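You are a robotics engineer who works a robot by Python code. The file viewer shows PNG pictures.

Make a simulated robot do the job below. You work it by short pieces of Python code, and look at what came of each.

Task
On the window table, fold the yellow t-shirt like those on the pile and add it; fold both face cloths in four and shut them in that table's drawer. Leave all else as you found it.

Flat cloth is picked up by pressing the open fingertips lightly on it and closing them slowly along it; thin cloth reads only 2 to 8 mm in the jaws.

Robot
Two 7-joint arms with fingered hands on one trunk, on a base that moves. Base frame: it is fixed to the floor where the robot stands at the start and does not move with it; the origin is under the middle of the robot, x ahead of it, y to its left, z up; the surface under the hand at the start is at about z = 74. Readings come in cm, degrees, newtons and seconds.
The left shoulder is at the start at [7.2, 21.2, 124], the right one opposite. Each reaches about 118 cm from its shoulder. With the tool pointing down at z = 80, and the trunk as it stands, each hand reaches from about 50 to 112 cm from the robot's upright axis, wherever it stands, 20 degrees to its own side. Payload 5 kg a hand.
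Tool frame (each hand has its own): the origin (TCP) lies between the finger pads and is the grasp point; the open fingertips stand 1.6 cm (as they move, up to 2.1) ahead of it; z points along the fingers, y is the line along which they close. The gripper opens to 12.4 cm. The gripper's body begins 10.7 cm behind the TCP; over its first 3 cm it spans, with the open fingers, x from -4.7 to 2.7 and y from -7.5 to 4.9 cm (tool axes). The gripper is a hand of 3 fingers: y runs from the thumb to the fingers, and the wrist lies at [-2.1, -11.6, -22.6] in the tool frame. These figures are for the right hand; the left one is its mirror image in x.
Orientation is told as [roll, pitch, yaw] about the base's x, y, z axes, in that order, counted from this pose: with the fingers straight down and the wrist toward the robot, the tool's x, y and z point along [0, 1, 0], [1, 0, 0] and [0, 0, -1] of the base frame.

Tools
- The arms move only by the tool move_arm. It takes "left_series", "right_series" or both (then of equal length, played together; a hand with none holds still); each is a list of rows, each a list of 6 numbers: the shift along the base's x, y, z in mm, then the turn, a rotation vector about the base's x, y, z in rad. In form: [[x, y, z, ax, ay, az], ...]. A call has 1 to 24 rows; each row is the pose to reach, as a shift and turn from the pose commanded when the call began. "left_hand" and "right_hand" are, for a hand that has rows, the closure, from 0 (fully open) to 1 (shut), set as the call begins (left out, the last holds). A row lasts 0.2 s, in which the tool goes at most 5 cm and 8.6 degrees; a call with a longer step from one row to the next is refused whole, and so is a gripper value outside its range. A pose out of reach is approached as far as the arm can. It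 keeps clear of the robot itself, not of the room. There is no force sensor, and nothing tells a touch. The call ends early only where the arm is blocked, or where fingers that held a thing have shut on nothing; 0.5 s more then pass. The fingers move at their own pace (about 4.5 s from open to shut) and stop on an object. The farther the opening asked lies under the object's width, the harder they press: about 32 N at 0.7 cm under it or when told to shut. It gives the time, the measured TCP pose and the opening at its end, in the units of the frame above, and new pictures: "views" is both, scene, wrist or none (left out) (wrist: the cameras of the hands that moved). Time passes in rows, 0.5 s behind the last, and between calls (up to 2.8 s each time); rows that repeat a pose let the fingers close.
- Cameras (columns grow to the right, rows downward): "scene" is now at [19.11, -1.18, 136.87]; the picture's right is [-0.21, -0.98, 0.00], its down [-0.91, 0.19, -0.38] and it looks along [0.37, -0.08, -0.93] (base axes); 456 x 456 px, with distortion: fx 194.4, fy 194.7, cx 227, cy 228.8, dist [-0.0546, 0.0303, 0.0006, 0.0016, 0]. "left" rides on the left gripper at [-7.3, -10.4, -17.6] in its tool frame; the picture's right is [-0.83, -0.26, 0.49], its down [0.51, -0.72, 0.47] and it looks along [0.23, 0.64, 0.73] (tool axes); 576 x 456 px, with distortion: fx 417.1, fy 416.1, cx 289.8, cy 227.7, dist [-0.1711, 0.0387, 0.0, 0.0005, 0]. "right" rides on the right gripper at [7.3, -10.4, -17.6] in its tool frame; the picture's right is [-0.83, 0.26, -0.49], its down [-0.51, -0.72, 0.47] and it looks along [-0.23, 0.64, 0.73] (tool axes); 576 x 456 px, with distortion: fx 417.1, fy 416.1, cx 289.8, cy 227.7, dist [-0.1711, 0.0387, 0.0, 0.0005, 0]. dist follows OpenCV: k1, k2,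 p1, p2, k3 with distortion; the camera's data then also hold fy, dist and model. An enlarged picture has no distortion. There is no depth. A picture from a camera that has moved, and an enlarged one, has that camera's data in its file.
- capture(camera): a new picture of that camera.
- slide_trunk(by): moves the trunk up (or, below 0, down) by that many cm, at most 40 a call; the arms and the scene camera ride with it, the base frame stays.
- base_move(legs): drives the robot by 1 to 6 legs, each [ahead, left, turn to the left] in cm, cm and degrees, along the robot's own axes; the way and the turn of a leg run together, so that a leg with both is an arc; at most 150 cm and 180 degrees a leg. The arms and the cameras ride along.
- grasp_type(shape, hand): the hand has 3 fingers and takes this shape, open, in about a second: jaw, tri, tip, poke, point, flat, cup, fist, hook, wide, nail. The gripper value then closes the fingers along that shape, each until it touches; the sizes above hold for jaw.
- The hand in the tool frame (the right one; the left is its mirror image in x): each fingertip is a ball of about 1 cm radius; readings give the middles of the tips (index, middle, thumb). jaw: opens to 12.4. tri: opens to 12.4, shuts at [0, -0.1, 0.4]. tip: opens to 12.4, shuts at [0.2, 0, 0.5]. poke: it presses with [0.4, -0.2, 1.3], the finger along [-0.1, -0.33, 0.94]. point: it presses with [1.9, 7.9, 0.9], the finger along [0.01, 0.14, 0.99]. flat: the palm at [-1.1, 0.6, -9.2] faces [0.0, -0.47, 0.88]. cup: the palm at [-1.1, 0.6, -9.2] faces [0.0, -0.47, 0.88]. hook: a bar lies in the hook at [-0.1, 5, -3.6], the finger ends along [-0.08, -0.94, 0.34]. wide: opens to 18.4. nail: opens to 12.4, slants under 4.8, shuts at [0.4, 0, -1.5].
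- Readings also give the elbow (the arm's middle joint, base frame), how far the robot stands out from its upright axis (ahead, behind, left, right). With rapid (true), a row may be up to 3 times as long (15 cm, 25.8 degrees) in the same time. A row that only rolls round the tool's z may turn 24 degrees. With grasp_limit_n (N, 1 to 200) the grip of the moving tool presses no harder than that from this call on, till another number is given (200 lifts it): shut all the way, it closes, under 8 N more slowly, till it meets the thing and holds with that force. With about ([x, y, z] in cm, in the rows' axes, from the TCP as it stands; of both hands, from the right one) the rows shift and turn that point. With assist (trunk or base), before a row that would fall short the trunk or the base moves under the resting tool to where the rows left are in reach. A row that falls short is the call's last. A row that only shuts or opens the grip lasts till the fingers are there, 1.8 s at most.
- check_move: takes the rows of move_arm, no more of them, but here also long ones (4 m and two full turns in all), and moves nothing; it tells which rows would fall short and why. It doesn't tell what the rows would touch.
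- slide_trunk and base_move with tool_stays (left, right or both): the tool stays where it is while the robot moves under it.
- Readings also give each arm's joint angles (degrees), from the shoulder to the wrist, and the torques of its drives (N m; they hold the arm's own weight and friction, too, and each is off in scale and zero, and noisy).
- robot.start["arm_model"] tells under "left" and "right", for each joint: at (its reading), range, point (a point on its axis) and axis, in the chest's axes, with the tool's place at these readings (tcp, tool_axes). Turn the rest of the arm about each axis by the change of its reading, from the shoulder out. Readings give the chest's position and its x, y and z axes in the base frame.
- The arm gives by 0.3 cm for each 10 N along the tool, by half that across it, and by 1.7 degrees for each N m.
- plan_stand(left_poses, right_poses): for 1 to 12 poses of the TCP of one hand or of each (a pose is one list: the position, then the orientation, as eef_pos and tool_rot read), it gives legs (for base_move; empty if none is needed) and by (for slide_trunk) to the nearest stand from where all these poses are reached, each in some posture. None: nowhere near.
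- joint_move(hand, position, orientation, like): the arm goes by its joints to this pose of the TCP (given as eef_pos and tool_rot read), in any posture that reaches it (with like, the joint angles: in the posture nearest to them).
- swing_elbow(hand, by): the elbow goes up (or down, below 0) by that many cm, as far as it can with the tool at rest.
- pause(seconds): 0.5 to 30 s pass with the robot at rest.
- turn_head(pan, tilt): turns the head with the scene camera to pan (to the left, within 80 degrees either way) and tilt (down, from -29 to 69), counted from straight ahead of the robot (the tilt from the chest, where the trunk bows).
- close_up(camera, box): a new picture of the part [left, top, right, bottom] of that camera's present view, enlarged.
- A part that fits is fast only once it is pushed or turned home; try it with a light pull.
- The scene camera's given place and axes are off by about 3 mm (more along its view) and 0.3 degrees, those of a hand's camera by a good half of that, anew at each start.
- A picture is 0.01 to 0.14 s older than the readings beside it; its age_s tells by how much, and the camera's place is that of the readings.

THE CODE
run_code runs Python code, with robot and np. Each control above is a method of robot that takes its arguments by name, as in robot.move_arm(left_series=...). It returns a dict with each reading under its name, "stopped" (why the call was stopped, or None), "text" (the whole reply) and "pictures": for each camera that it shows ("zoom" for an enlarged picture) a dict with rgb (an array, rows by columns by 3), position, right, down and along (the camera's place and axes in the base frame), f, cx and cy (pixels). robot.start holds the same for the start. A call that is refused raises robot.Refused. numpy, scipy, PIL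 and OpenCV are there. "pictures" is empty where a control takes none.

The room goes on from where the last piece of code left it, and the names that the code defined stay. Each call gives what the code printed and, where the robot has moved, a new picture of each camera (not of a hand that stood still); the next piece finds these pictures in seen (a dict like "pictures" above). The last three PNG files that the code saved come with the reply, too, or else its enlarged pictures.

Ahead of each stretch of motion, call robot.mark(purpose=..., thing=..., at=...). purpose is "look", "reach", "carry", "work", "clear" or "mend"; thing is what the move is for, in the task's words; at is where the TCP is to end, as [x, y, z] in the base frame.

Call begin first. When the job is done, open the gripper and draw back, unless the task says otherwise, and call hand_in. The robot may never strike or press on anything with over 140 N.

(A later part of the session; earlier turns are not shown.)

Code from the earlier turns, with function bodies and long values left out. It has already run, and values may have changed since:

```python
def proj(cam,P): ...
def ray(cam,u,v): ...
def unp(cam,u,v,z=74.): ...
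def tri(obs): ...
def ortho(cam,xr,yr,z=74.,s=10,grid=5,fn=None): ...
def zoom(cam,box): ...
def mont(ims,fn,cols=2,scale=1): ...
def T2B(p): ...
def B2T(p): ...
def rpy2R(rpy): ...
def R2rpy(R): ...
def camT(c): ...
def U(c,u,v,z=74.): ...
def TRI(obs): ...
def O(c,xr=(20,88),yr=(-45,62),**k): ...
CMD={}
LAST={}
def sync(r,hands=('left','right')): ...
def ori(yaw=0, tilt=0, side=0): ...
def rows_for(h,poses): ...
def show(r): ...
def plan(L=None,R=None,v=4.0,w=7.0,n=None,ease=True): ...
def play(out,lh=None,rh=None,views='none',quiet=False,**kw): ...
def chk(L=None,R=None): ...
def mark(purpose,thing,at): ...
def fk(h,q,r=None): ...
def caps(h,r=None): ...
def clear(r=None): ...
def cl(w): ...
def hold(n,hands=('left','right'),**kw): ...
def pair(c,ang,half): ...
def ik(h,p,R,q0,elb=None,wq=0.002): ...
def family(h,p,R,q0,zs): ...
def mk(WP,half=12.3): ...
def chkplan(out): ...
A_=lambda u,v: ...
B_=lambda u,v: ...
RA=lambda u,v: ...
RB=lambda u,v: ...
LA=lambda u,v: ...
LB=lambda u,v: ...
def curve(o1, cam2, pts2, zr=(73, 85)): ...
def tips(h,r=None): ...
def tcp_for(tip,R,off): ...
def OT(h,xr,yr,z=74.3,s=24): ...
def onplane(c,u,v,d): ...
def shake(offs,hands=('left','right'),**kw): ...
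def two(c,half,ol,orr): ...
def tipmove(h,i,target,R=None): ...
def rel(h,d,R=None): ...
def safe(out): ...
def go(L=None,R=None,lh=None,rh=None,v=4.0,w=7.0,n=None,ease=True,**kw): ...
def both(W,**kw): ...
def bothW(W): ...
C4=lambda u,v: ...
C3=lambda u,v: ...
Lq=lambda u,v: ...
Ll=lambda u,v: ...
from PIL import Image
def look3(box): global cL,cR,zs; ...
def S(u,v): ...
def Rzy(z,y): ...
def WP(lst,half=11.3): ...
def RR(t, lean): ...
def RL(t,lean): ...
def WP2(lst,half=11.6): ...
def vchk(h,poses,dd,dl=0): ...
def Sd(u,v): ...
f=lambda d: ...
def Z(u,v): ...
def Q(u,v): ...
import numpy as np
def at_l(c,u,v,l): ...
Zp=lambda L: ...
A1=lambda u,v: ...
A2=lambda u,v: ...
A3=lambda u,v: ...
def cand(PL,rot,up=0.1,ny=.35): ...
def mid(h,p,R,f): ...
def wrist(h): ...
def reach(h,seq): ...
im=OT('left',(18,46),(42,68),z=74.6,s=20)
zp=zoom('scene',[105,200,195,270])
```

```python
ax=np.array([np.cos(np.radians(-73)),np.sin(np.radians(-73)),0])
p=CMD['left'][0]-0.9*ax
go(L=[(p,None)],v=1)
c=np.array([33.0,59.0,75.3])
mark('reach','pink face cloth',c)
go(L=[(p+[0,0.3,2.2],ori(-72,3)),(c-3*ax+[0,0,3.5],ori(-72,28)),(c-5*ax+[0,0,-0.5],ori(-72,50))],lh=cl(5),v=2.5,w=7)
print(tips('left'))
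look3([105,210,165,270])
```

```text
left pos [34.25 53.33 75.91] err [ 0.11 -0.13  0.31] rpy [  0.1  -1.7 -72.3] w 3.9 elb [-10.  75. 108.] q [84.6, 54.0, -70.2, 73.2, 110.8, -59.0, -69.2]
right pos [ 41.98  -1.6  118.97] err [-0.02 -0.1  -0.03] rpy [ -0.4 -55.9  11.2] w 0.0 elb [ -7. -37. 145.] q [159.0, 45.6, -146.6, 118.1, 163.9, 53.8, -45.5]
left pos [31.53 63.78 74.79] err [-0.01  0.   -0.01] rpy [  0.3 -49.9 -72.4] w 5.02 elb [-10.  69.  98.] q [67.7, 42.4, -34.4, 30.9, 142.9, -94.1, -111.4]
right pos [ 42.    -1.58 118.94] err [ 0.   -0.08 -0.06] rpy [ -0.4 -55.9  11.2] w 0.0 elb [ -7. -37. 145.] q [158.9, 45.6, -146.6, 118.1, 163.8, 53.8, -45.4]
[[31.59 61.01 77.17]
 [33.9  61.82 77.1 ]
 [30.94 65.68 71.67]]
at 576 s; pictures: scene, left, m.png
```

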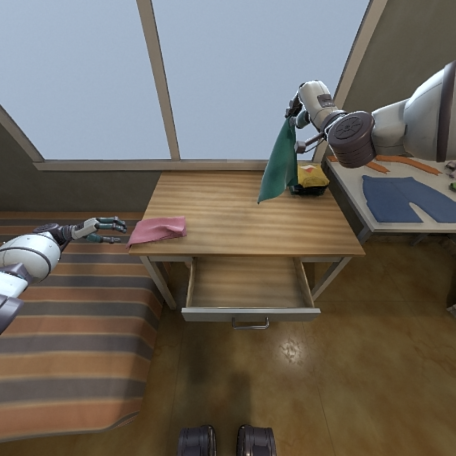

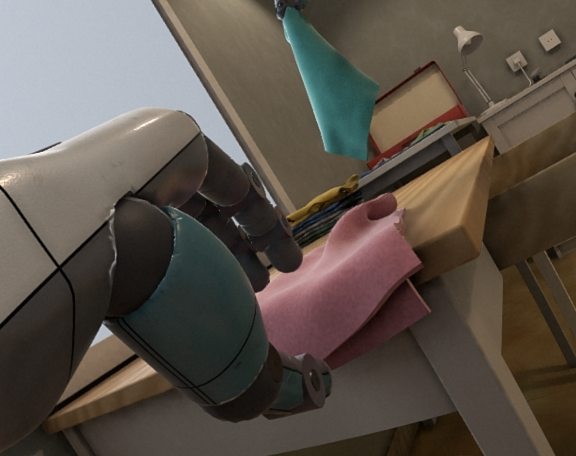

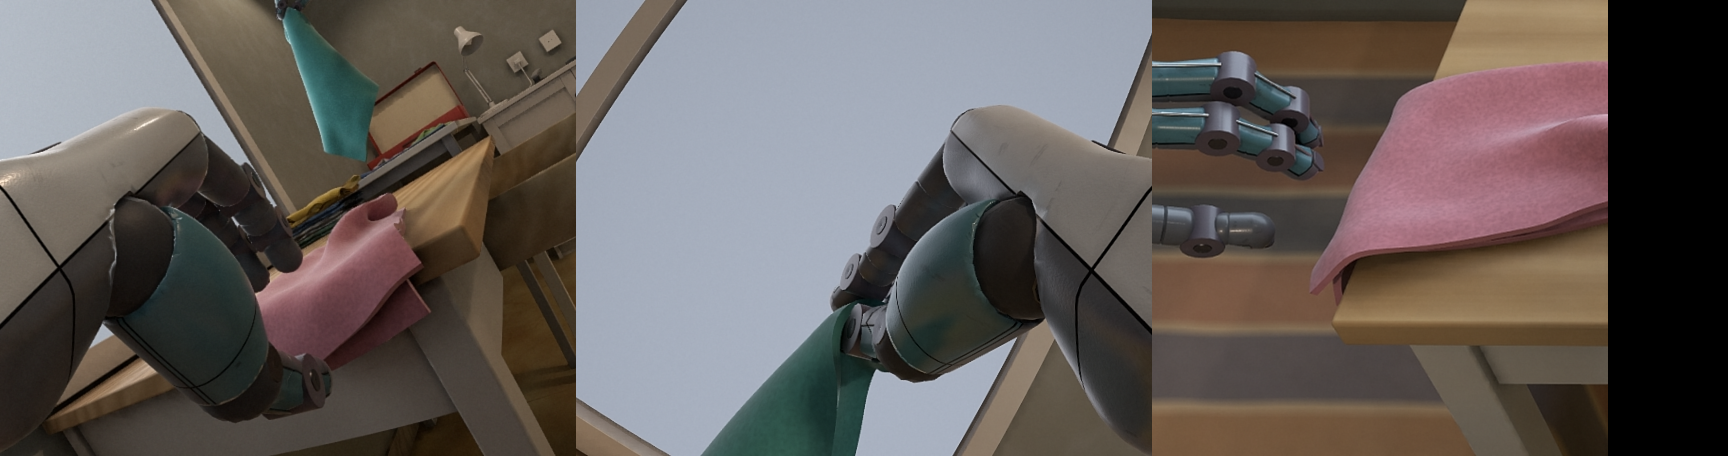

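```python
zl=zoom('left',[270,235,460,385]); zs=zoom('scene',[115,215,160,260])
mont([zl,zs],'m.png',scale=1.2); print(zl['rgb'].shape,B2T(zl['position']))
```

```text
(454, 576, 3) [18.44 80.8  78.17]
at 576 s; pictures: m.png
```

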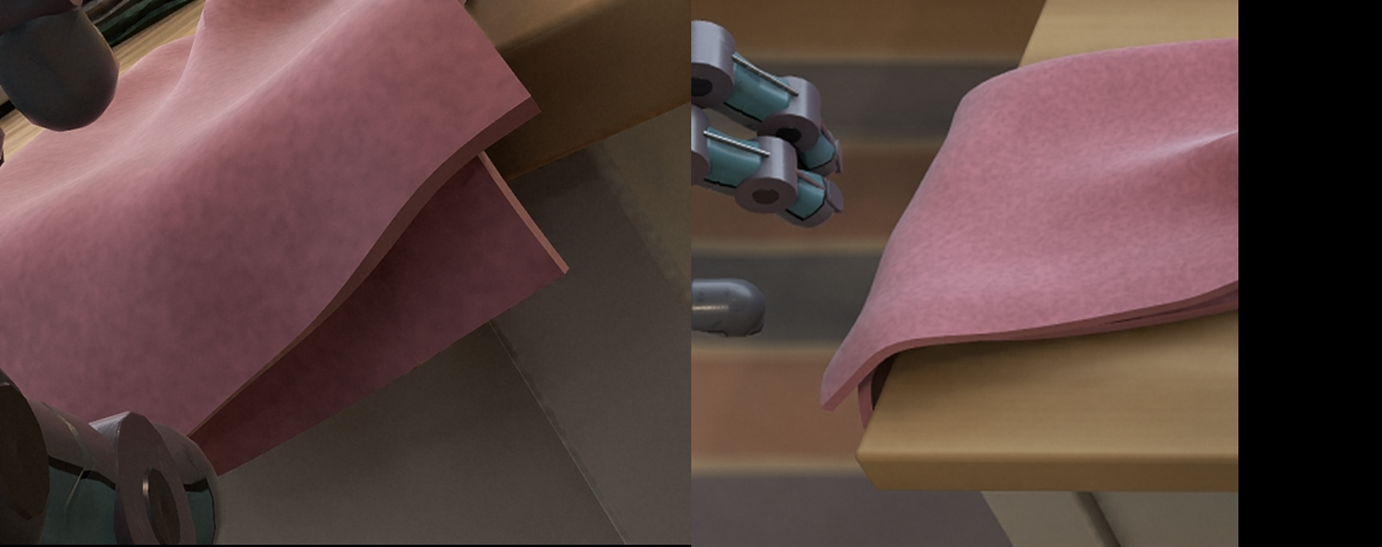

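```python
def onl(c,u,v,l):
    o,D=ray(camT(c),u,v); return o+D*(l-o[1])/D[1]
print('top corner',TRI([(zl,533/1.2,103/1.2),(zs,(826-691)/1.2,405/1.2)]))
for l in (58.3,59):
    print(l,[onl(zl,u/1.2,v/1.2,l).round(1) for u,v in [(567,272),(400,372),(220,474)]])
for l in (59.5,60.3):
    print(l,[onl(zl,u/1.2,v/1.2,l).round(1) for u,v in [(410,205),(310,335),(195,437)]])
print('slab',onl(zl,520/1.2,172/1.2,58),onl(zl,680/1.2,103/1.2,58),onl(zl,505/1.2,45/1.2,58))
print(curve((zl,567/1.2,272/1.2),zs,np.array([(862-691,385),(862-691,410),(866-691,428),(872-691,450)])/1.2,zr=(66,75)))
print(proj(camT(zl),tips('left'))[0]*1.2, proj(camT(zs),tips('left'))[0]*1.2+[691,0])
```

```text
top corner (array([25.67, 59.86, 73.53]), array([0.36, 0.36]))
58.3 [array([26.9, 58.3, 70.2]), array([30.5, 58.3, 69.6]), array([35.1, 58.3, 68.9])]
59 [array([26.6, 59. , 70.4]), array([30.2, 59. , 69.8]), array([34.6, 59. , 69.2])]
59.5 [array([28.1, 59.5, 72.6]), array([31. , 59.5, 71.2]), array([34.2, 59.5, 70.2])]
60.3 [array([27.8, 60.3, 72.8]), array([30.5, 60.3, 71.4]), array([33.7, 60.3, 70.5])]
slab [26.8  58.   71.92] [23.99 58.   71.92] [25.88 58.   73.94]
(array([26.4 , 59.63, 70.65]), np.float64(0.5))
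[[ 64.99  80.55]
 [-52.77 155.19]
 [154.9  517.96]] [[814.39 221.06]
 [816.06 174.3 ]
 [741.99 329.23]]
at 576 s; pictures: none, as the robot has not moved
```

```python
def TH(p,yaw,tilt,w): 
    R=ori(yaw,tilt); return (np.array(p,float)-R@np.array([0,-(w/2+1.05),.4]),R)
W=7.4
path=[TH((30.5,63,68.3),-55,64,W),TH((31.8,60,67.7),-52,70,W),TH((33,57.4,67.7),-52,70,W)]
arc=[TH((33,57.5,68.6),-52,70,W),TH((32.8,59.3,69.3),-55,70,W),TH((32.6,60.6,70.7),-62,66,W),TH((33,59.7,72.8),-72,58,W)]
out=plan(L=path+arc,v=2); chkplan(out)
print([p[0] for p in path+arc])
```

```text
13 every row is in reach
[array([31.49, 61.59, 72.74]), array([32.57, 59.02, 72.3 ]), array([33.77, 56.42, 72.3 ]), array([33.77, 56.52, 73.2 ]), array([33.52, 58.28, 73.9 ]), array([33.34, 59.22, 75.2 ]), array([33.67, 57.63, 77.04])]
at 576 s; pictures: scene
```

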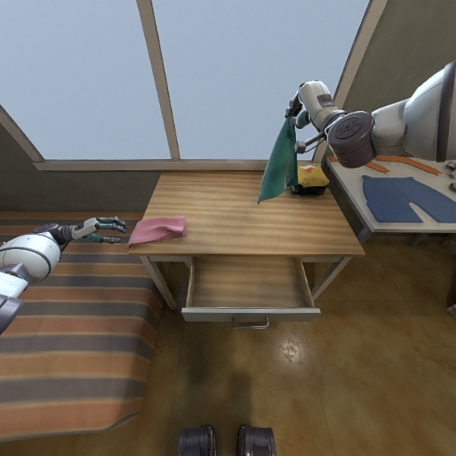

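```python
mark('reach','pink face cloth',path[-1][0])
go(L=path,lh=cl(W),v=1.6,w=5)
print(tips('left'))
zl=zoom('left',[200,200,520,456]); zs=zoom('scene',[105,210,160,265]); mont([zl,zs],'m.png',scale=1.2)
```

```text
left pos [33.77 56.45 72.3 ] err [ 0.    0.03 -0.  ] rpy [  0.3 -70.  -52.2] w 7.28 elb [-18.  61.  86.] q [48.3, 28.5, 0.3, 45.4, 139.6, -80.2, -112.9]
right pos [ 42.    -1.57 118.92] err [ 0.   -0.07 -0.08] rpy [ -0.4 -55.9  11.2] w 0.0 elb [ -7. -37. 145.] q [158.8, 45.6, -146.7, 118.1, 163.8, 53.8, -45.4]
[[34.4  54.38 76.43]
 [36.29 55.79 76.44]
 [33.   57.49 67.66]]
at 579 s; pictures: scene, left, m.png
```

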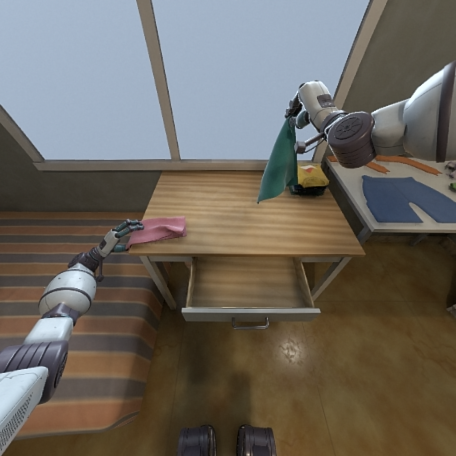

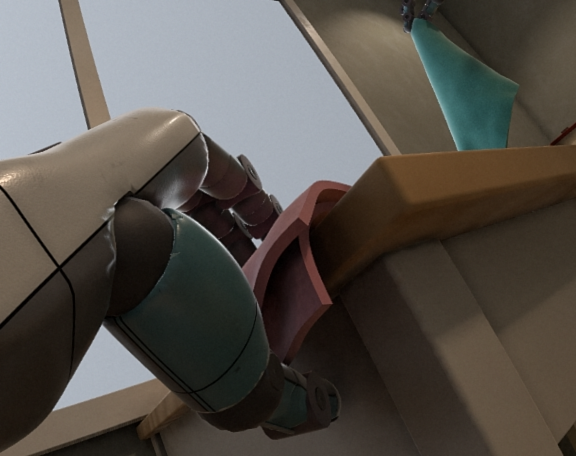

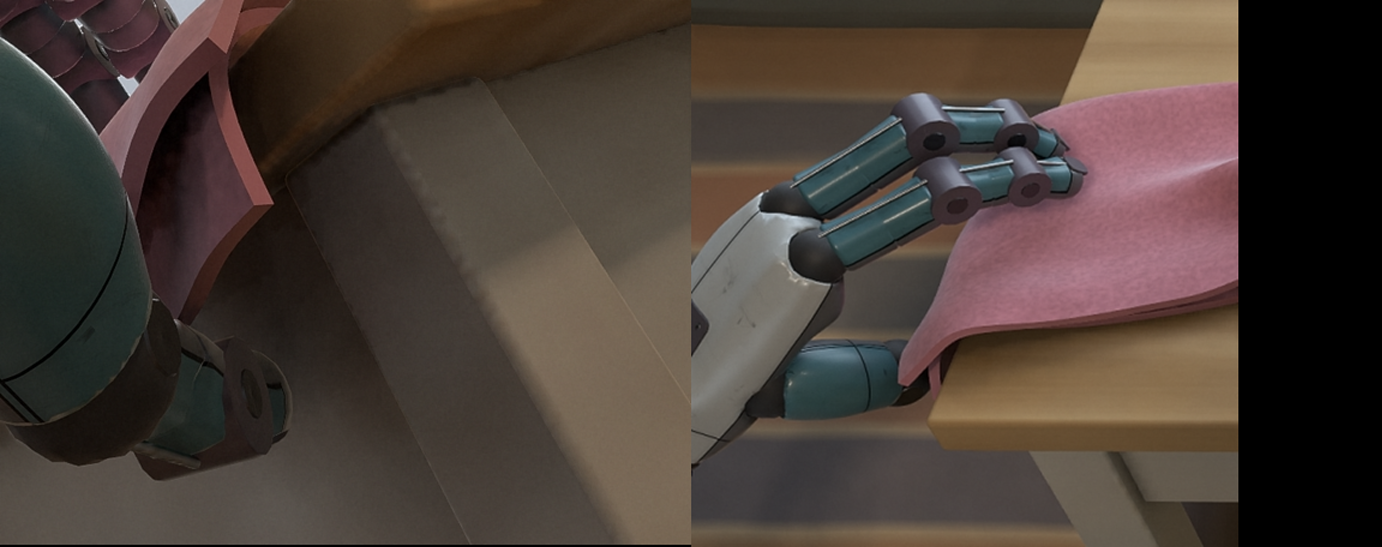

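```python
arc=[TH((33,57.7,69.0),-52,70,W),TH((32.8,59.1,69.9),-55,70,W),TH((32.7,60.2,71.5),-61,67,W)]
mark('work','pink face cloth',arc[-1][0])
go(L=arc,v=1.0,w=4)
print(tips('left'))
zl=zoom('left',[200,200,520,456]); zs=zoom('scene',[105,210,160,265]); mont([zl,zs],'m.png',scale=1.2)
```

```text
left pos [33.4  58.9  76.03] err [-0.02 -0.    0.  ] rpy [  0.3 -67.1 -61.5] w 7.28 elb [-14.  64.  90.] q [54.9, 32.4, -3.4, 40.1, 136.5, -89.3, -107.6]
right pos [ 42.01  -1.58 118.9 ] err [ 0.01 -0.08 -0.1 ] rpy [ -0.4 -55.8  11.2] w 0.0 elb [ -7. -37. 145.] q [158.8, 45.6, -146.7, 118.1, 163.8, 53.8, -45.4]
[[33.79 56.58 80.05]
 [35.88 57.66 80.06]
 [32.7  60.25 71.46]]
at 581 s; pictures: scene, left, m.png
```

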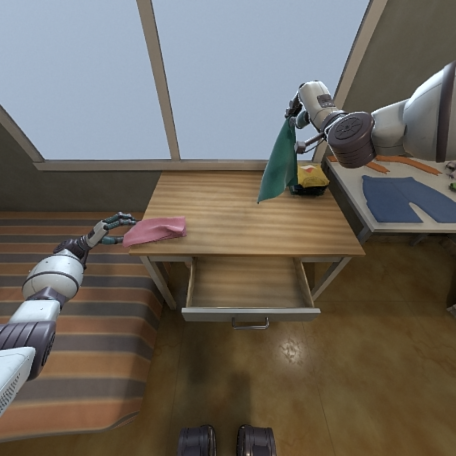

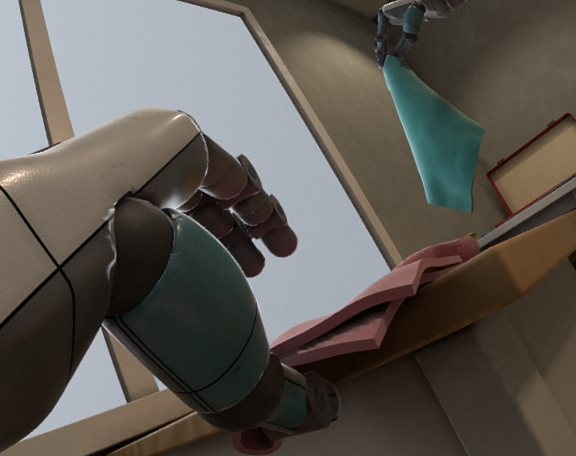

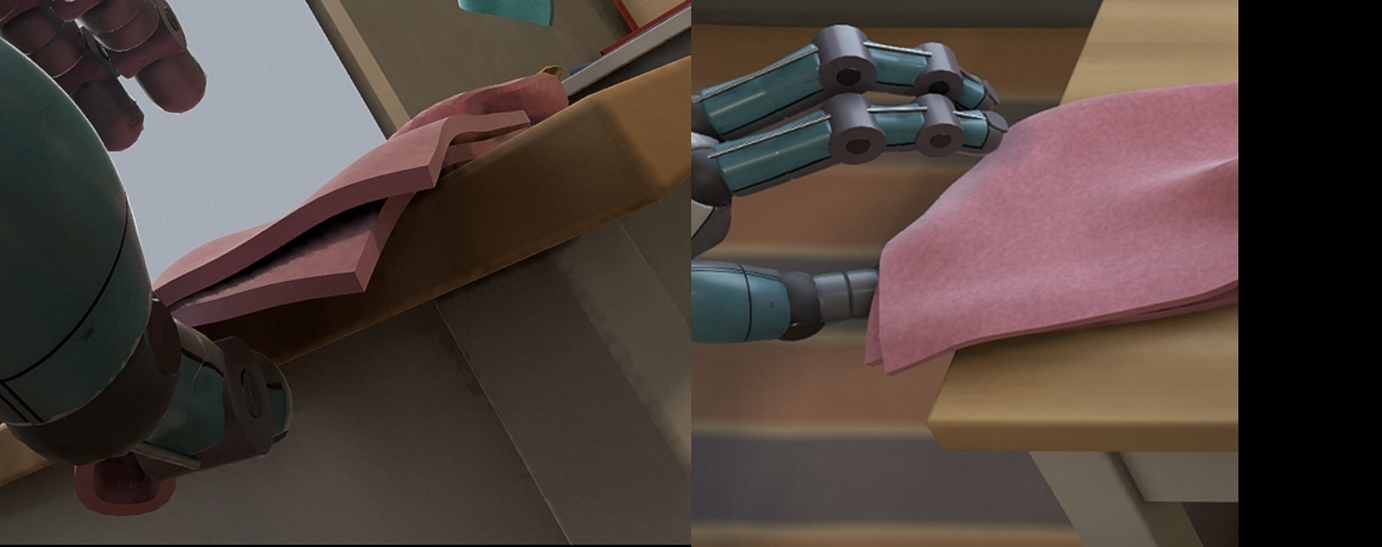

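```python
go(L=[((33.4,59.2,75.3),ori(-73,56))],lh=1,n=9,grasp_limit_n=12)
hold(1,hands=('left',),lh=1)
print(LAST['left_fingertips'],LAST['right_fingertips'],tips('left'))
zl=zoom('left',[200,200,520,456]); zs=zoom('scene',[105,210,160,265]); mont([zl,zs],'m.png',scale=1.2)
```

```text
left pos [33.38 59.19 75.31] err [-0.02 -0.01  0.01] rpy [ -0.1 -56.  -73.1] w 0.73 elb [-8. 64. 95.] q [66.7, 33.8, -12.9, 27.9, 126.3, -99.3, -108.4]
right pos [ 42.02  -1.59 118.9 ] err [ 0.02 -0.09 -0.1 ] rpy [ -0.4 -55.8  11.2] w 0.0 elb [ -7. -37. 145.] q [158.8, 45.6, -146.7, 118.1, 163.8, 53.8, -45.4]
left pos [33.39 59.2  75.36] err [-0.01 -0.    0.06] rpy [ -0.1 -56.  -73.1] w 0.0 elb [-8. 64. 95.] q [66.8, 33.8, -13.0, 27.8, 126.3, -99.3, -108.4]
right pos [ 41.99  -1.6  118.93] err [-0.01 -0.1  -0.07] rpy [ -0.4 -55.9  11.2] w 0.0 elb [ -7. -37. 145.] q [158.8, 45.6, -146.7, 118.1, 163.8, 53.8, -45.4]
[[-0.92, 0.46, 0.51], [1.64, 0.55, 0.76], [0.0, -1.78, 0.52]] [[0.92, 0.39, 0.55], [-1.61, 0.2, 0.44], [-0.1, -1.07, 0.45]] [[32.7  58.28 75.46]
 [35.23 58.78 75.39]
 [33.22 59.74 73.59]]
at 584 s; pictures: scene, left, m.png
```

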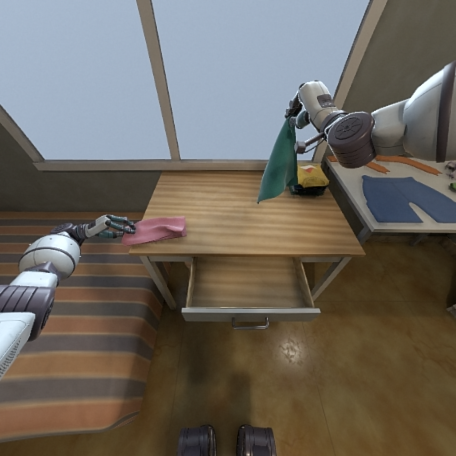

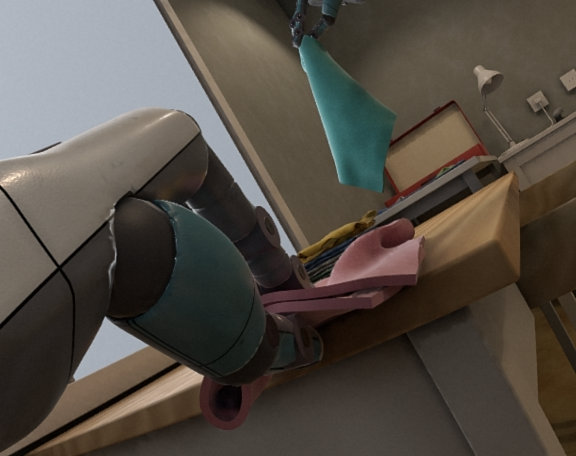

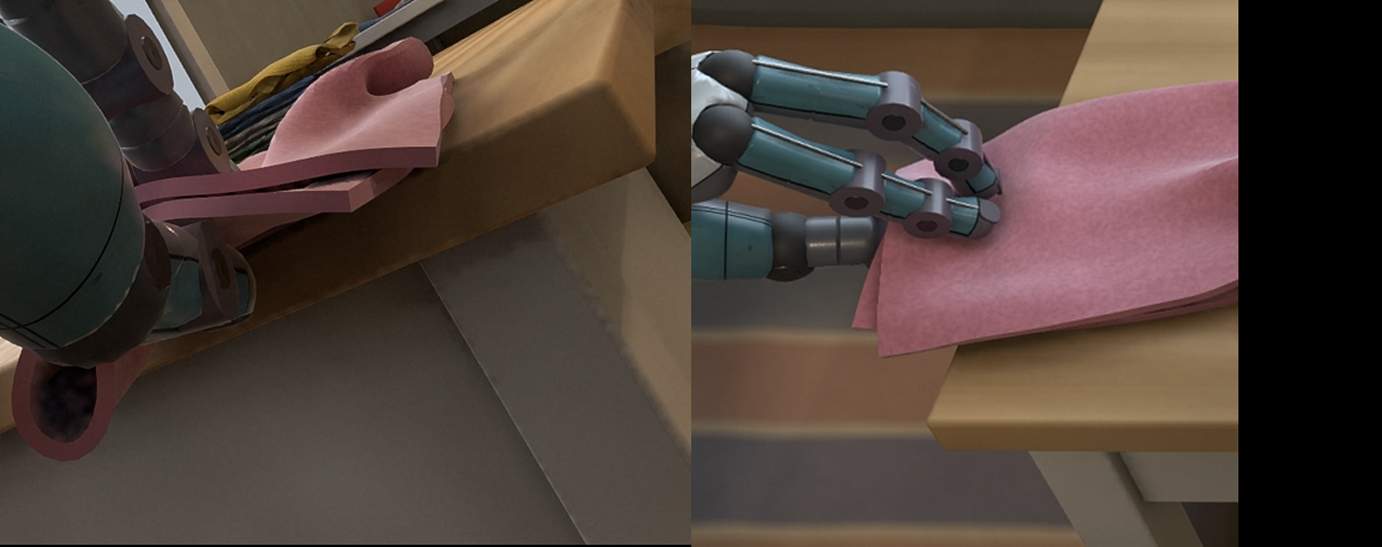

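```python
mark('carry','pink face cloth',(33,41,103))
go(L=[((33.8,57.5,83),ori(-74,45)),((34.5,51,93),ori(-78,28)),((34,42,103),ori(-85,12))],v=3,w=6)
print(LAST['left_fingertips'])
zs=zoom('scene',[130,150,220,240]); Image.fromarray(zs['rgb']).save('b.png')
zr=zoom('right',[0,100,300,340]); Image.fromarray(zr['rgb']).save('a.png')
```

```text
left pos [ 33.95  41.95 102.97] err [-0.05 -0.05 -0.03] rpy [ -0.2 -12.1 -84.8] w 0.0 elb [ -5.  70. 106.] q [82.5, 43.1, -33.6, 83.5, 102.1, -88.8, -54.8]
right pos [ 42.01  -1.58 118.91] err [ 0.01 -0.08 -0.09] rpy [ -0.4 -55.9  11.2] w 0.0 elb [ -7. -37. 145.] q [158.8, 45.6, -146.7, 118.1, 163.8, 53.9, -45.4]
[[-0.92, 0.3, 0.53], [1.61, 0.39, 0.61], [0.04, -1.95, 0.53]]
at 588 s; pictures: scene, left, b.png, a.png
```

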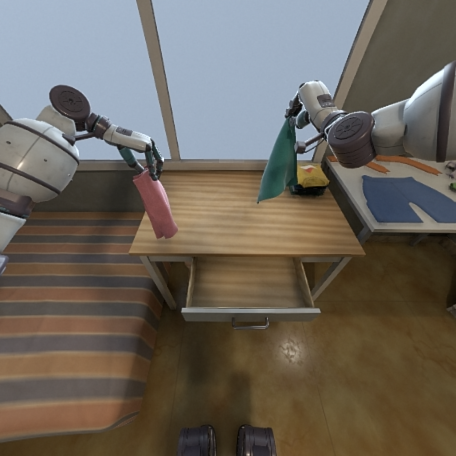

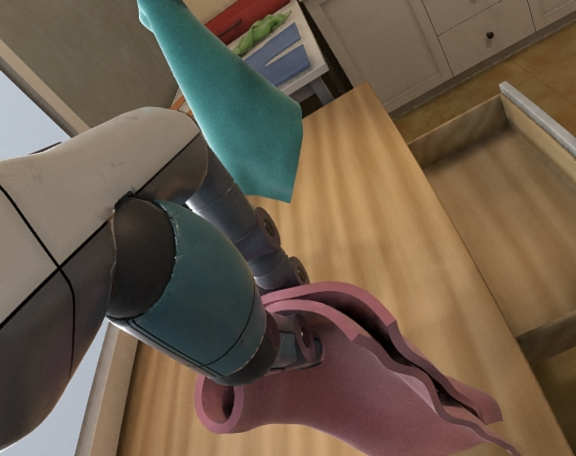

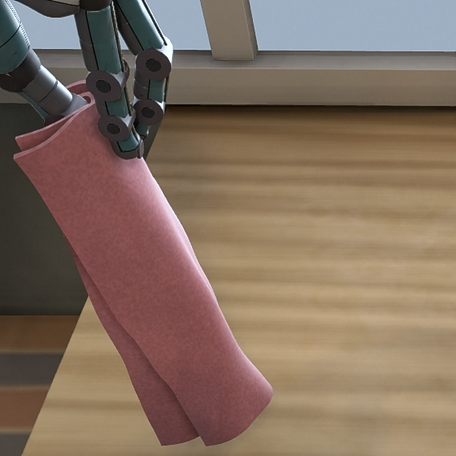

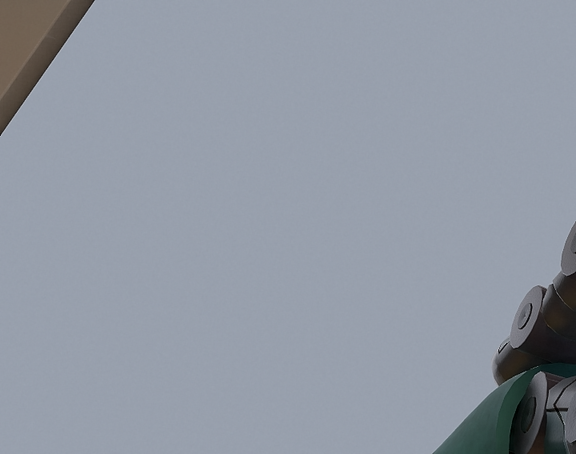

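```python
print(reach('left',[((13,20,100),ori(-90,5)),((12.5,8,89),ori(-90,3)),((12.5,-7,77),ori(-90,3)),((12.5,-2,71),ori(-90,30)),((12.5,2,66),ori(-90,42)),((12.5,9,70),ori(-90,42))]))
mark('carry','pink face cloth',(12.5,2,66))
go(L=[((21,30,102.5),ori(-88,8)),((13,16,97),ori(-90,4)),((12.5,9,89.3),ori(-90,2))],v=3,w=6)
zs=zoom('scene',[200,215,300,315]); Image.fromarray(zs['rgb']).save('b.png')
```

```text
ok
left pos [12.52  9.01 89.32] err [0.02 0.01 0.02] rpy [ -0.2  -2.1 -90.1] w 0.0 elb [-3. 59. 96.] q [73.6, 28.6, -55.0, 116.1, 72.4, -76.7, -20.2]
right pos [ 42.01  -1.57 118.92] err [ 0.01 -0.07 -0.08] rpy [ -0.4 -55.9  11.2] w 0.0 elb [ -7. -37. 145.] q [158.7, 45.6, -146.7, 118.1, 163.7, 53.9, -45.3]
at 594 s; pictures: scene, left, b.png
```

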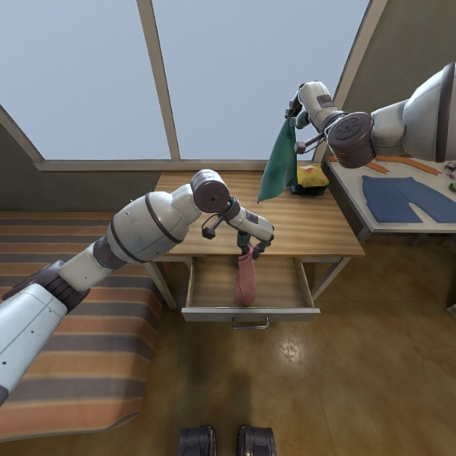

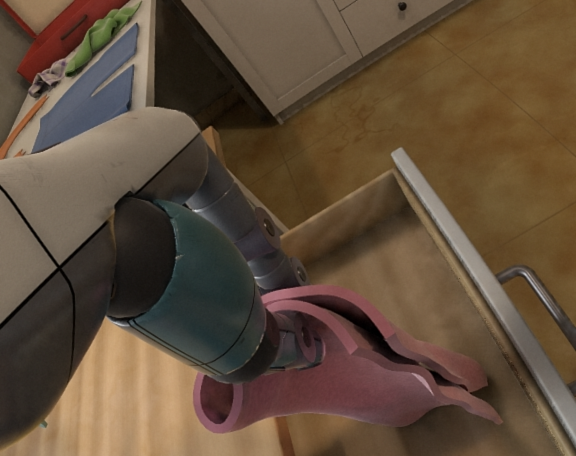

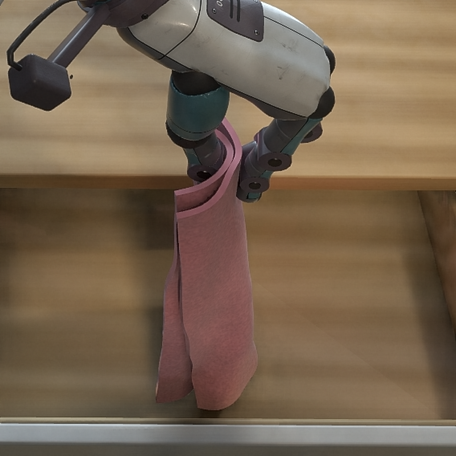

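```python
zl=zoom('left',[350,300,540,450]); zs=zoom('scene',[222,270,267,315]); mont([zl,zs],'m.png',scale=1.2)
```

```text
at 595 s; pictures: m.png
```

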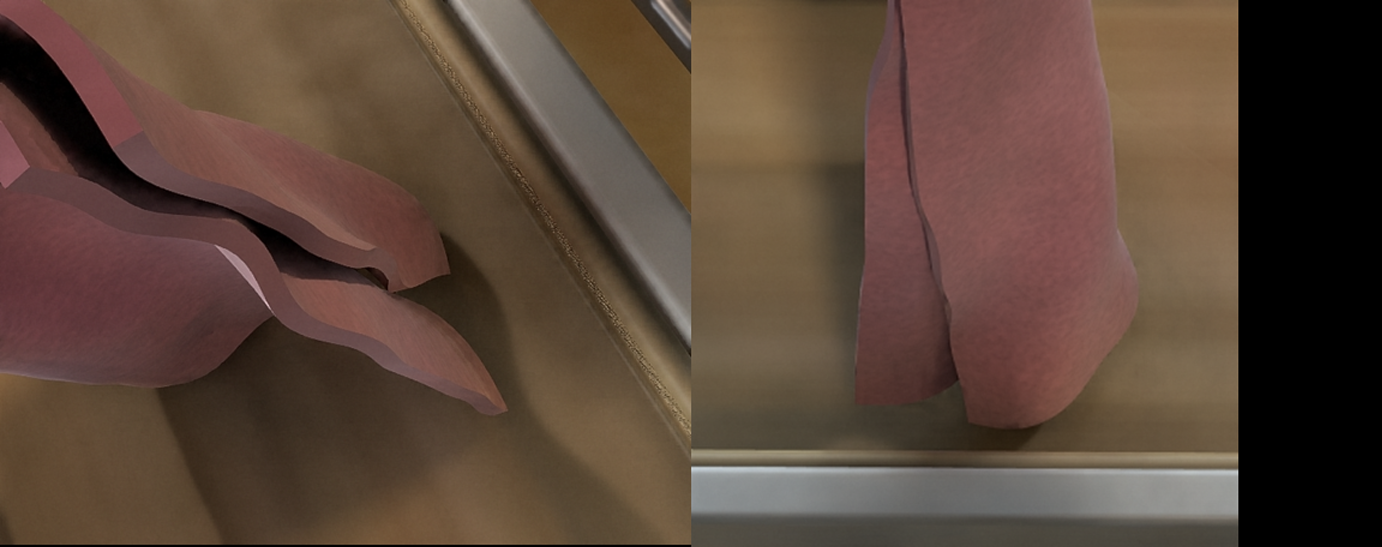

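```python
S=lambda u,v:(zs,(u-691)/1.2,v/1.2); Lz=lambda u,v:(zl,u/1.2,v/1.2)
print(TRI([Lz(503,412),S(856,403)]),TRI([Lz(390,291),S(968,423)]))
for z in (64,65,66): print(z,[U(zs,*S(u,v)[1:],z).round(1) for u,v in [(856,403),(920,400),(968,423),(1030,427),(1080,392),(1137,300)]])
print(U(zl,160/1.2,385/1.2,66),U(zl,160/1.2,385/1.2,70))
```

```text
(array([ 6.59, 13.95, 65.79]), array([0.06, 0.06])) (array([ 7.64,  9.74, 61.99]), array([0.49, 0.49]))
64 [array([ 7.3, 13.9, 64. ]), array([ 7.4, 11.9, 64. ]), array([ 6.6, 10.4, 64. ]), array([ 6.5,  8.4, 64. ]), array([ 7.7,  6.7, 64. ]), array([10.7,  4.5, 64. ])]
65 [array([ 6.9, 14. , 65. ]), array([ 7. , 11.9, 65. ]), array([ 6.3, 10.4, 65. ]), array([ 6.1,  8.5, 65. ]), array([ 7.3,  6.8, 65. ]), array([10.3,  4.7, 65. ])]
66 [array([ 6.5, 14. , 66. ]), array([ 6.6, 12. , 66. ]), array([ 5.9, 10.5, 66. ]), array([ 5.8,  8.6, 66. ]), array([ 6.9,  6.9, 66. ]), array([ 9.9,  4.8, 66. ])]
[14.77 10.06 66.  ] [13.83 11.05 70.  ]
at 595 s; pictures: none, as the robot has not moved
```

```python
mark('work','pink face cloth',(13.6,-9.5,78))
go(L=[((13.4,4,86.8),ori(-90,-2)),((13.7,-3.5,82.6),ori(-90,-7)),((13.7,-9.5,78),ori(-90,-8))],v=1.8,w=5)
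zs=zoom('scene',[225,235,315,325]); Image.fromarray(zs['rgb']).save('b.png')
Image.fromarray(OT('left',(0,25),(-15,15),z=63.7,s=18)).save('a.png')
```

```text
left pos [13.73 -9.44 78.01] err [0.03 0.06 0.01] rpy [ -0.1   8.  -90.1] w 0.0 elb [ 1. 40. 94.] q [76.5, 5.8, -69.3, 92.8, 57.1, -75.9, -16.2]
right pos [ 42.01  -1.56 118.93] err [ 0.01 -0.06 -0.07] rpy [ -0.4 -55.9  11.2] w 0.0 elb [ -7. -37. 145.] q [158.8, 45.6, -146.7, 118.1, 163.8, 53.8, -45.4]
at 599 s; pictures: scene, left, b.png, a.png
```

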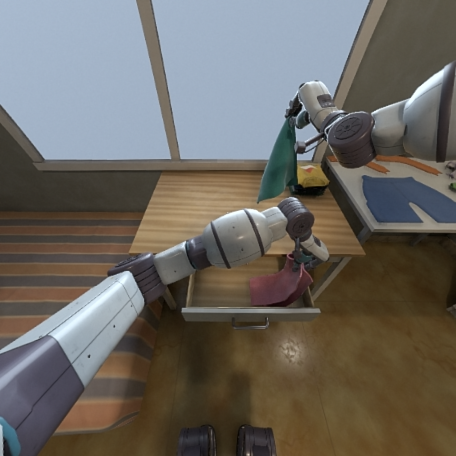

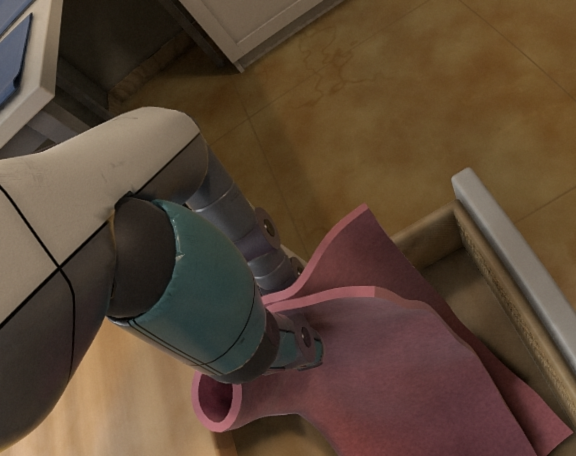

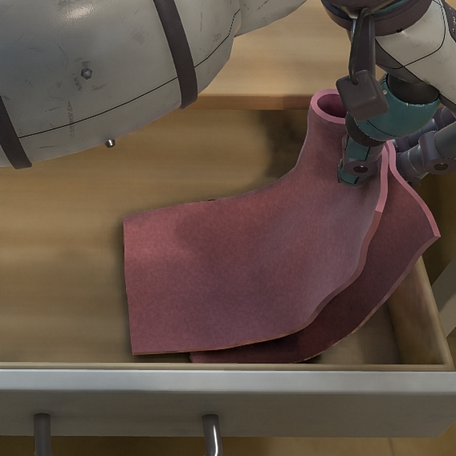

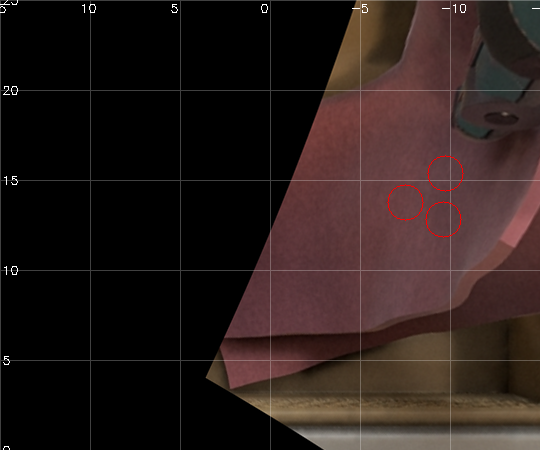

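```python
cL=robot.capture(camera='left')['pictures']['left']
print('lower top corner',TRI([(cL,365,206),(zs,440,236)]),'upper top corner',TRI([(cL,375,291),(zs,378,211)]))
print('lower end corner',TRI([(cL,572,433),(zs,191,363)]))
zs=zoom('scene',[243,255,318,320])
Image.fromarray(O(zs,xr=(0,25),yr=(-18,14),z=63.7,s=20)).save('a.png'); Image.fromarray(zs['rgb']).save('b.png')
```

```text
lower top corner (array([  7.39, -10.22,  81.93]), array([0.12, 0.12])) upper top corner (array([ 8.51, -6.35, 82.98]), array([0.2, 0.2]))
lower end corner (array([ 4.34,  2.94, 66.18]), array([1.12, 1.12]))
at 600 s; pictures: a.png, b.png
```

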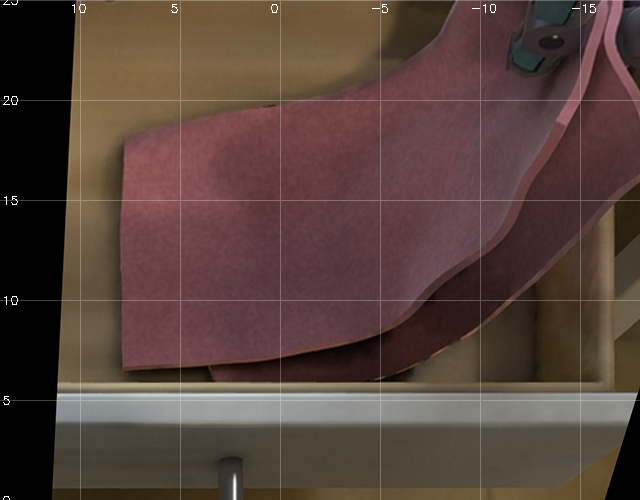

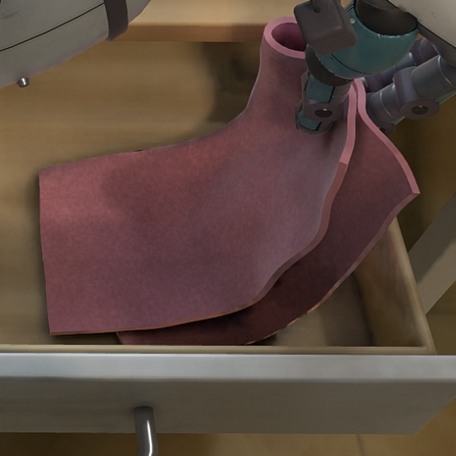

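```python
mark('mend','pink face cloth',(14.3,-7.5,68.6))
go(L=[((13.9,0,86),ori(-87,0)),((14.3,12,90.3),ori(-82,2)),((14.5,23,89.6),ori(-78,2))],v=3,w=6,quiet=True)
go(L=[((14.6,17.5,86.6),ori(-79,0)),((14.5,10,81.8),ori(-83,-4)),((14.3,2,75.5),ori(-88,-7)),((14.2,-3.5,71),ori(-90,-8))],v=2,w=5)
zs=zoom('scene',[205,245,305,325]); Image.fromarray(zs['rgb']).save('b.png')
Image.fromarray(O(zs,xr=(0,25),yr=(-15,30),z=63.7,s=16)).save('a.png')
```

```text
left pos [14.26 -3.47 71.03] err [0.06 0.03 0.03] rpy [  0.1   8.2 -89.7] w 0.0 elb [-2. 45. 91.] q [70.9, 11.7, -68.6, 93.2, 55.5, -72.1, -22.1]
right pos [ 42.    -1.58 118.93] err [ 0.   -0.08 -0.07] rpy [ -0.4 -55.9  11.2] w 0.0 elb [ -7. -37. 145.] q [158.8, 45.6, -146.7, 118.1, 163.8, 53.9, -45.4]
at 608 s; pictures: scene, left, b.png, a.png
```

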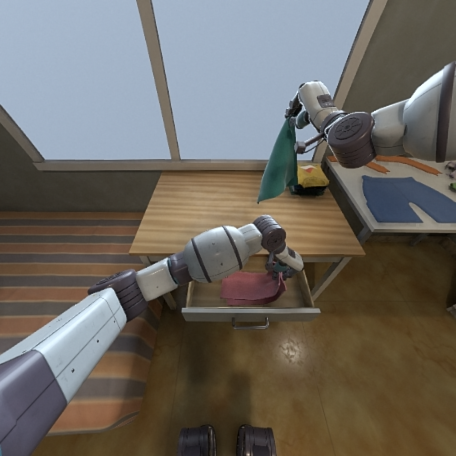

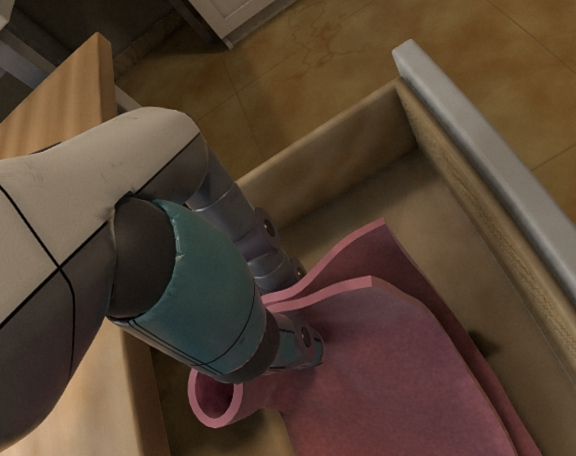

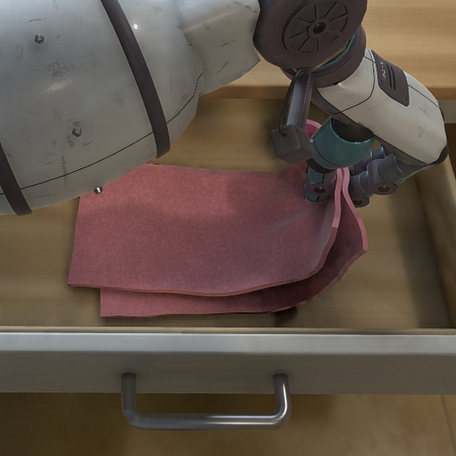

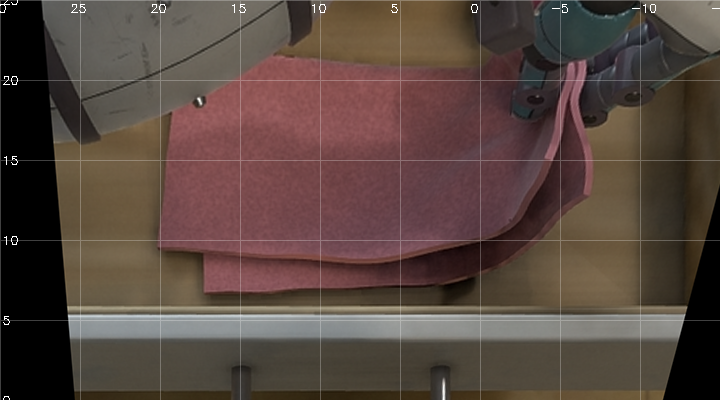

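```python
go(L=[((14,-5.5,68.2),ori(-90,-9)),((13.9,-8.3,66.8),ori(-90,-10))],v=1.6,w=5)
zs=zoom('scene',[205,245,305,325]); Image.fromarray(zs['rgb']).save('b.png')
Image.fromarray(O(zs,xr=(0,25),yr=(-15,30),z=63.7,s=16)).save('a.png')
```

```text
left pos [13.96 -7.9  66.86] err [0.06 0.4  0.06] rpy [  0.5   9.1 -89.9] w 0.0 elb [-3. 40. 90.] q [69.8, 6.1, -70.9, 85.5, 52.2, -69.2, -23.2]
right pos [ 41.98  -1.39 118.95] err [-0.02  0.11 -0.05] rpy [ -0.5 -55.9  11.3] w 0.0 elb [ -7. -37. 145.] q [158.8, 45.6, -146.7, 118.1, 163.8, 53.9, -45.4]
at 610 s; pictures: scene, left, b.png, a.png
```

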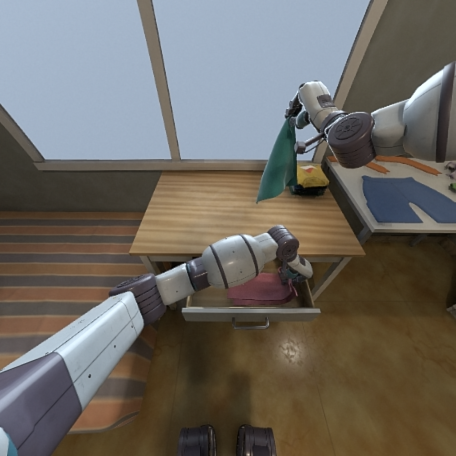

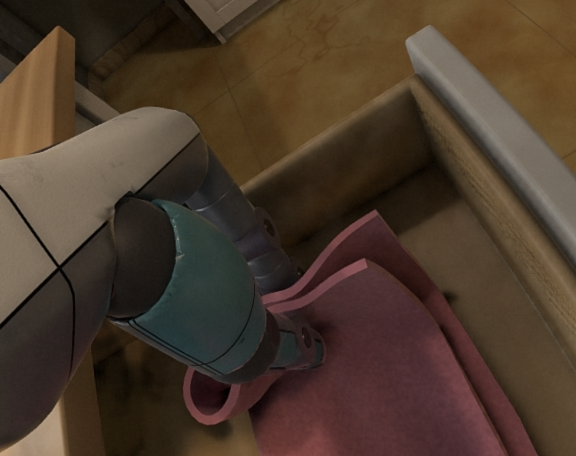

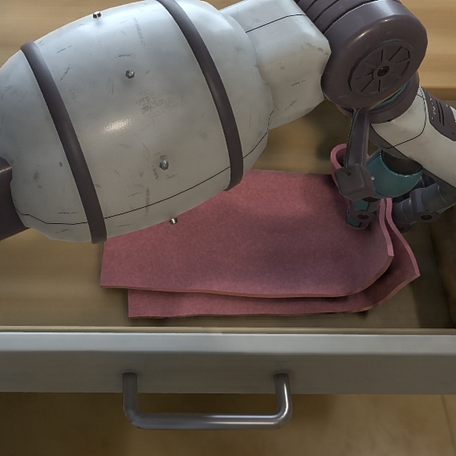

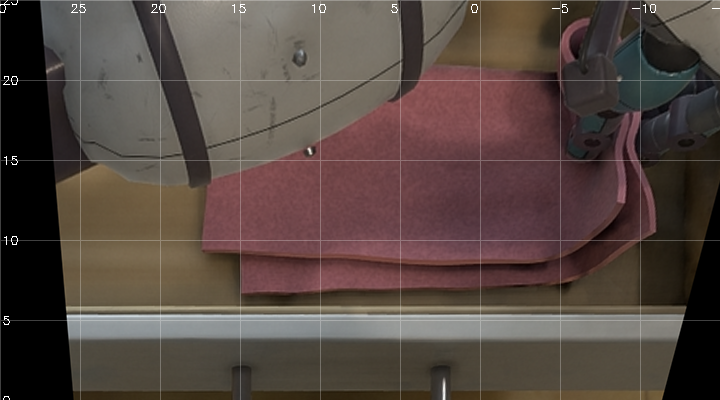

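```python
mark('work','pink face cloth',(13.9,12.8,67.2))
go(L=[((13.9,-6,69.3),ori(-90,-7)),((13.9,-3,74),ori(-90,0)),((13.9,2.3,77),ori(-90,12)),((13.9,8,74.5),ori(-90,27)),((13.9,11.6,70.5),ori(-90,38)),((13.9,12.6,67.4),ori(-90,42))],v=2,w=6)
print(LAST['left_fingertips'],tips('left'))
zs=zoom('scene',[205,245,305,325]); Image.fromarray(zs['rgb']).save('b.png')
Image.fromarray(O(zs,xr=(0,25),yr=(-15,30),z=64.2,s=16)).save('a.png')
```

```text
left pos [13.97 12.58 67.46] err [ 0.07 -0.02  0.06] rpy [  0.3 -41.9 -90.2] w 0.0 elb [-21.  59.  83.] q [43.5, 28.5, -39.9, 89.5, 112.1, -55.9, -88.7]
right pos [ 42.01  -1.58 118.93] err [ 0.01 -0.08 -0.07] rpy [ -0.4 -55.9  11.2] w 0.0 elb [ -7. -37. 145.] q [158.9, 45.6, -146.6, 118.1, 163.8, 53.8, -45.4]
[[-0.74, 0.45, 0.53], [1.62, 0.4, 0.68], [-0.06, -1.79, 0.5]] [[13.23 11.9  67.36]
 [15.59 11.83 67.23]
 [13.91 13.58 65.89]]
at 614 s; pictures: scene, left, b.png, a.png
```

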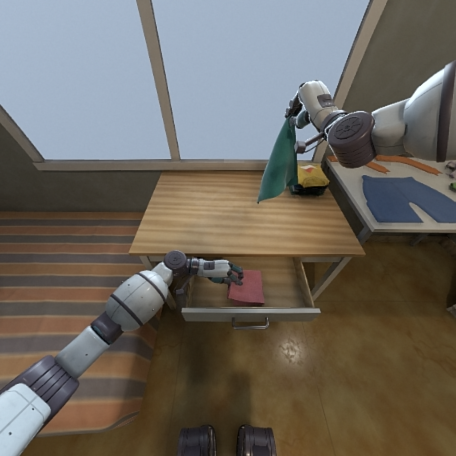

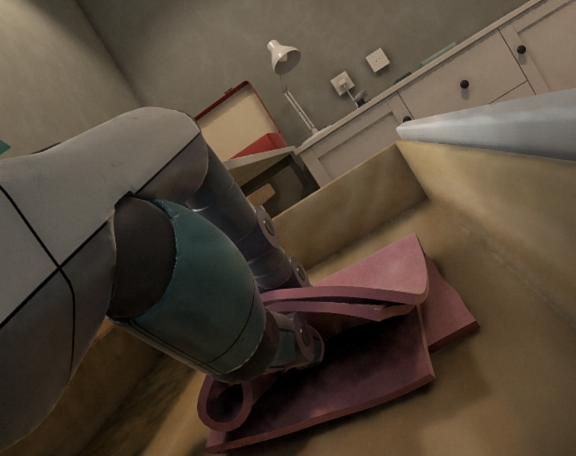

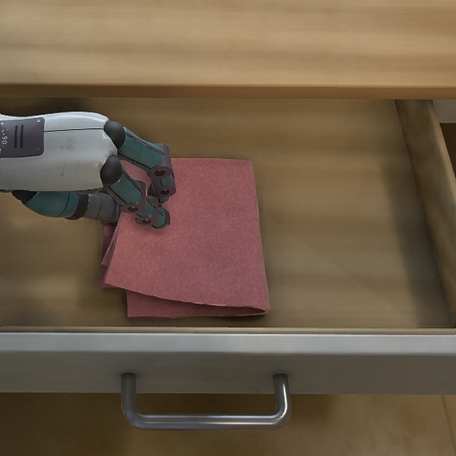

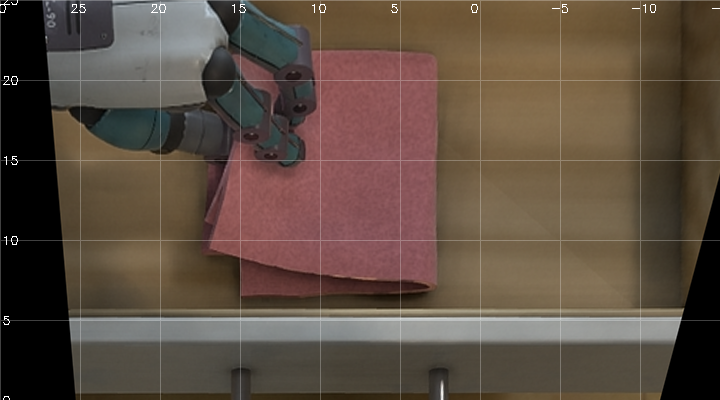

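```python
mark('clear','pink face cloth',(13.9,18,72))
go(L=[((13.9,12.7,67.5),None)],lh=cl(2.8),n=5,quiet=True)
go(L=[((13.9,15.8,68.0),ori(-90,41)),((13.9,18.6,69.6),ori(-90,35)),((13.9,18.5,72.5),ori(-90,22))],v=1.5,w=6)
zs=zoom('scene',[205,245,305,325]); Image.fromarray(zs['rgb']).save('b.png')
Image.fromarray(O(zs,xr=(0,25),yr=(-15,30),z=64.5,s=16)).save('a.png')
```

```text
left pos [13.97 18.58 72.46] err [ 0.07  0.08 -0.04] rpy [  0.2 -21.8 -90.1] w 2.76 elb [-17.  67.  90.] q [52.4, 39.5, -47.2, 103.6, 93.5, -54.8, -61.5]
right pos [ 42.01  -1.57 118.91] err [ 0.01 -0.07 -0.09] rpy [ -0.4 -55.9  11.2] w 0.0 elb [ -7. -37. 145.] q [158.9, 45.6, -146.6, 118.1, 163.8, 53.8, -45.4]
at 618 s; pictures: scene, left, b.png, a.png
```

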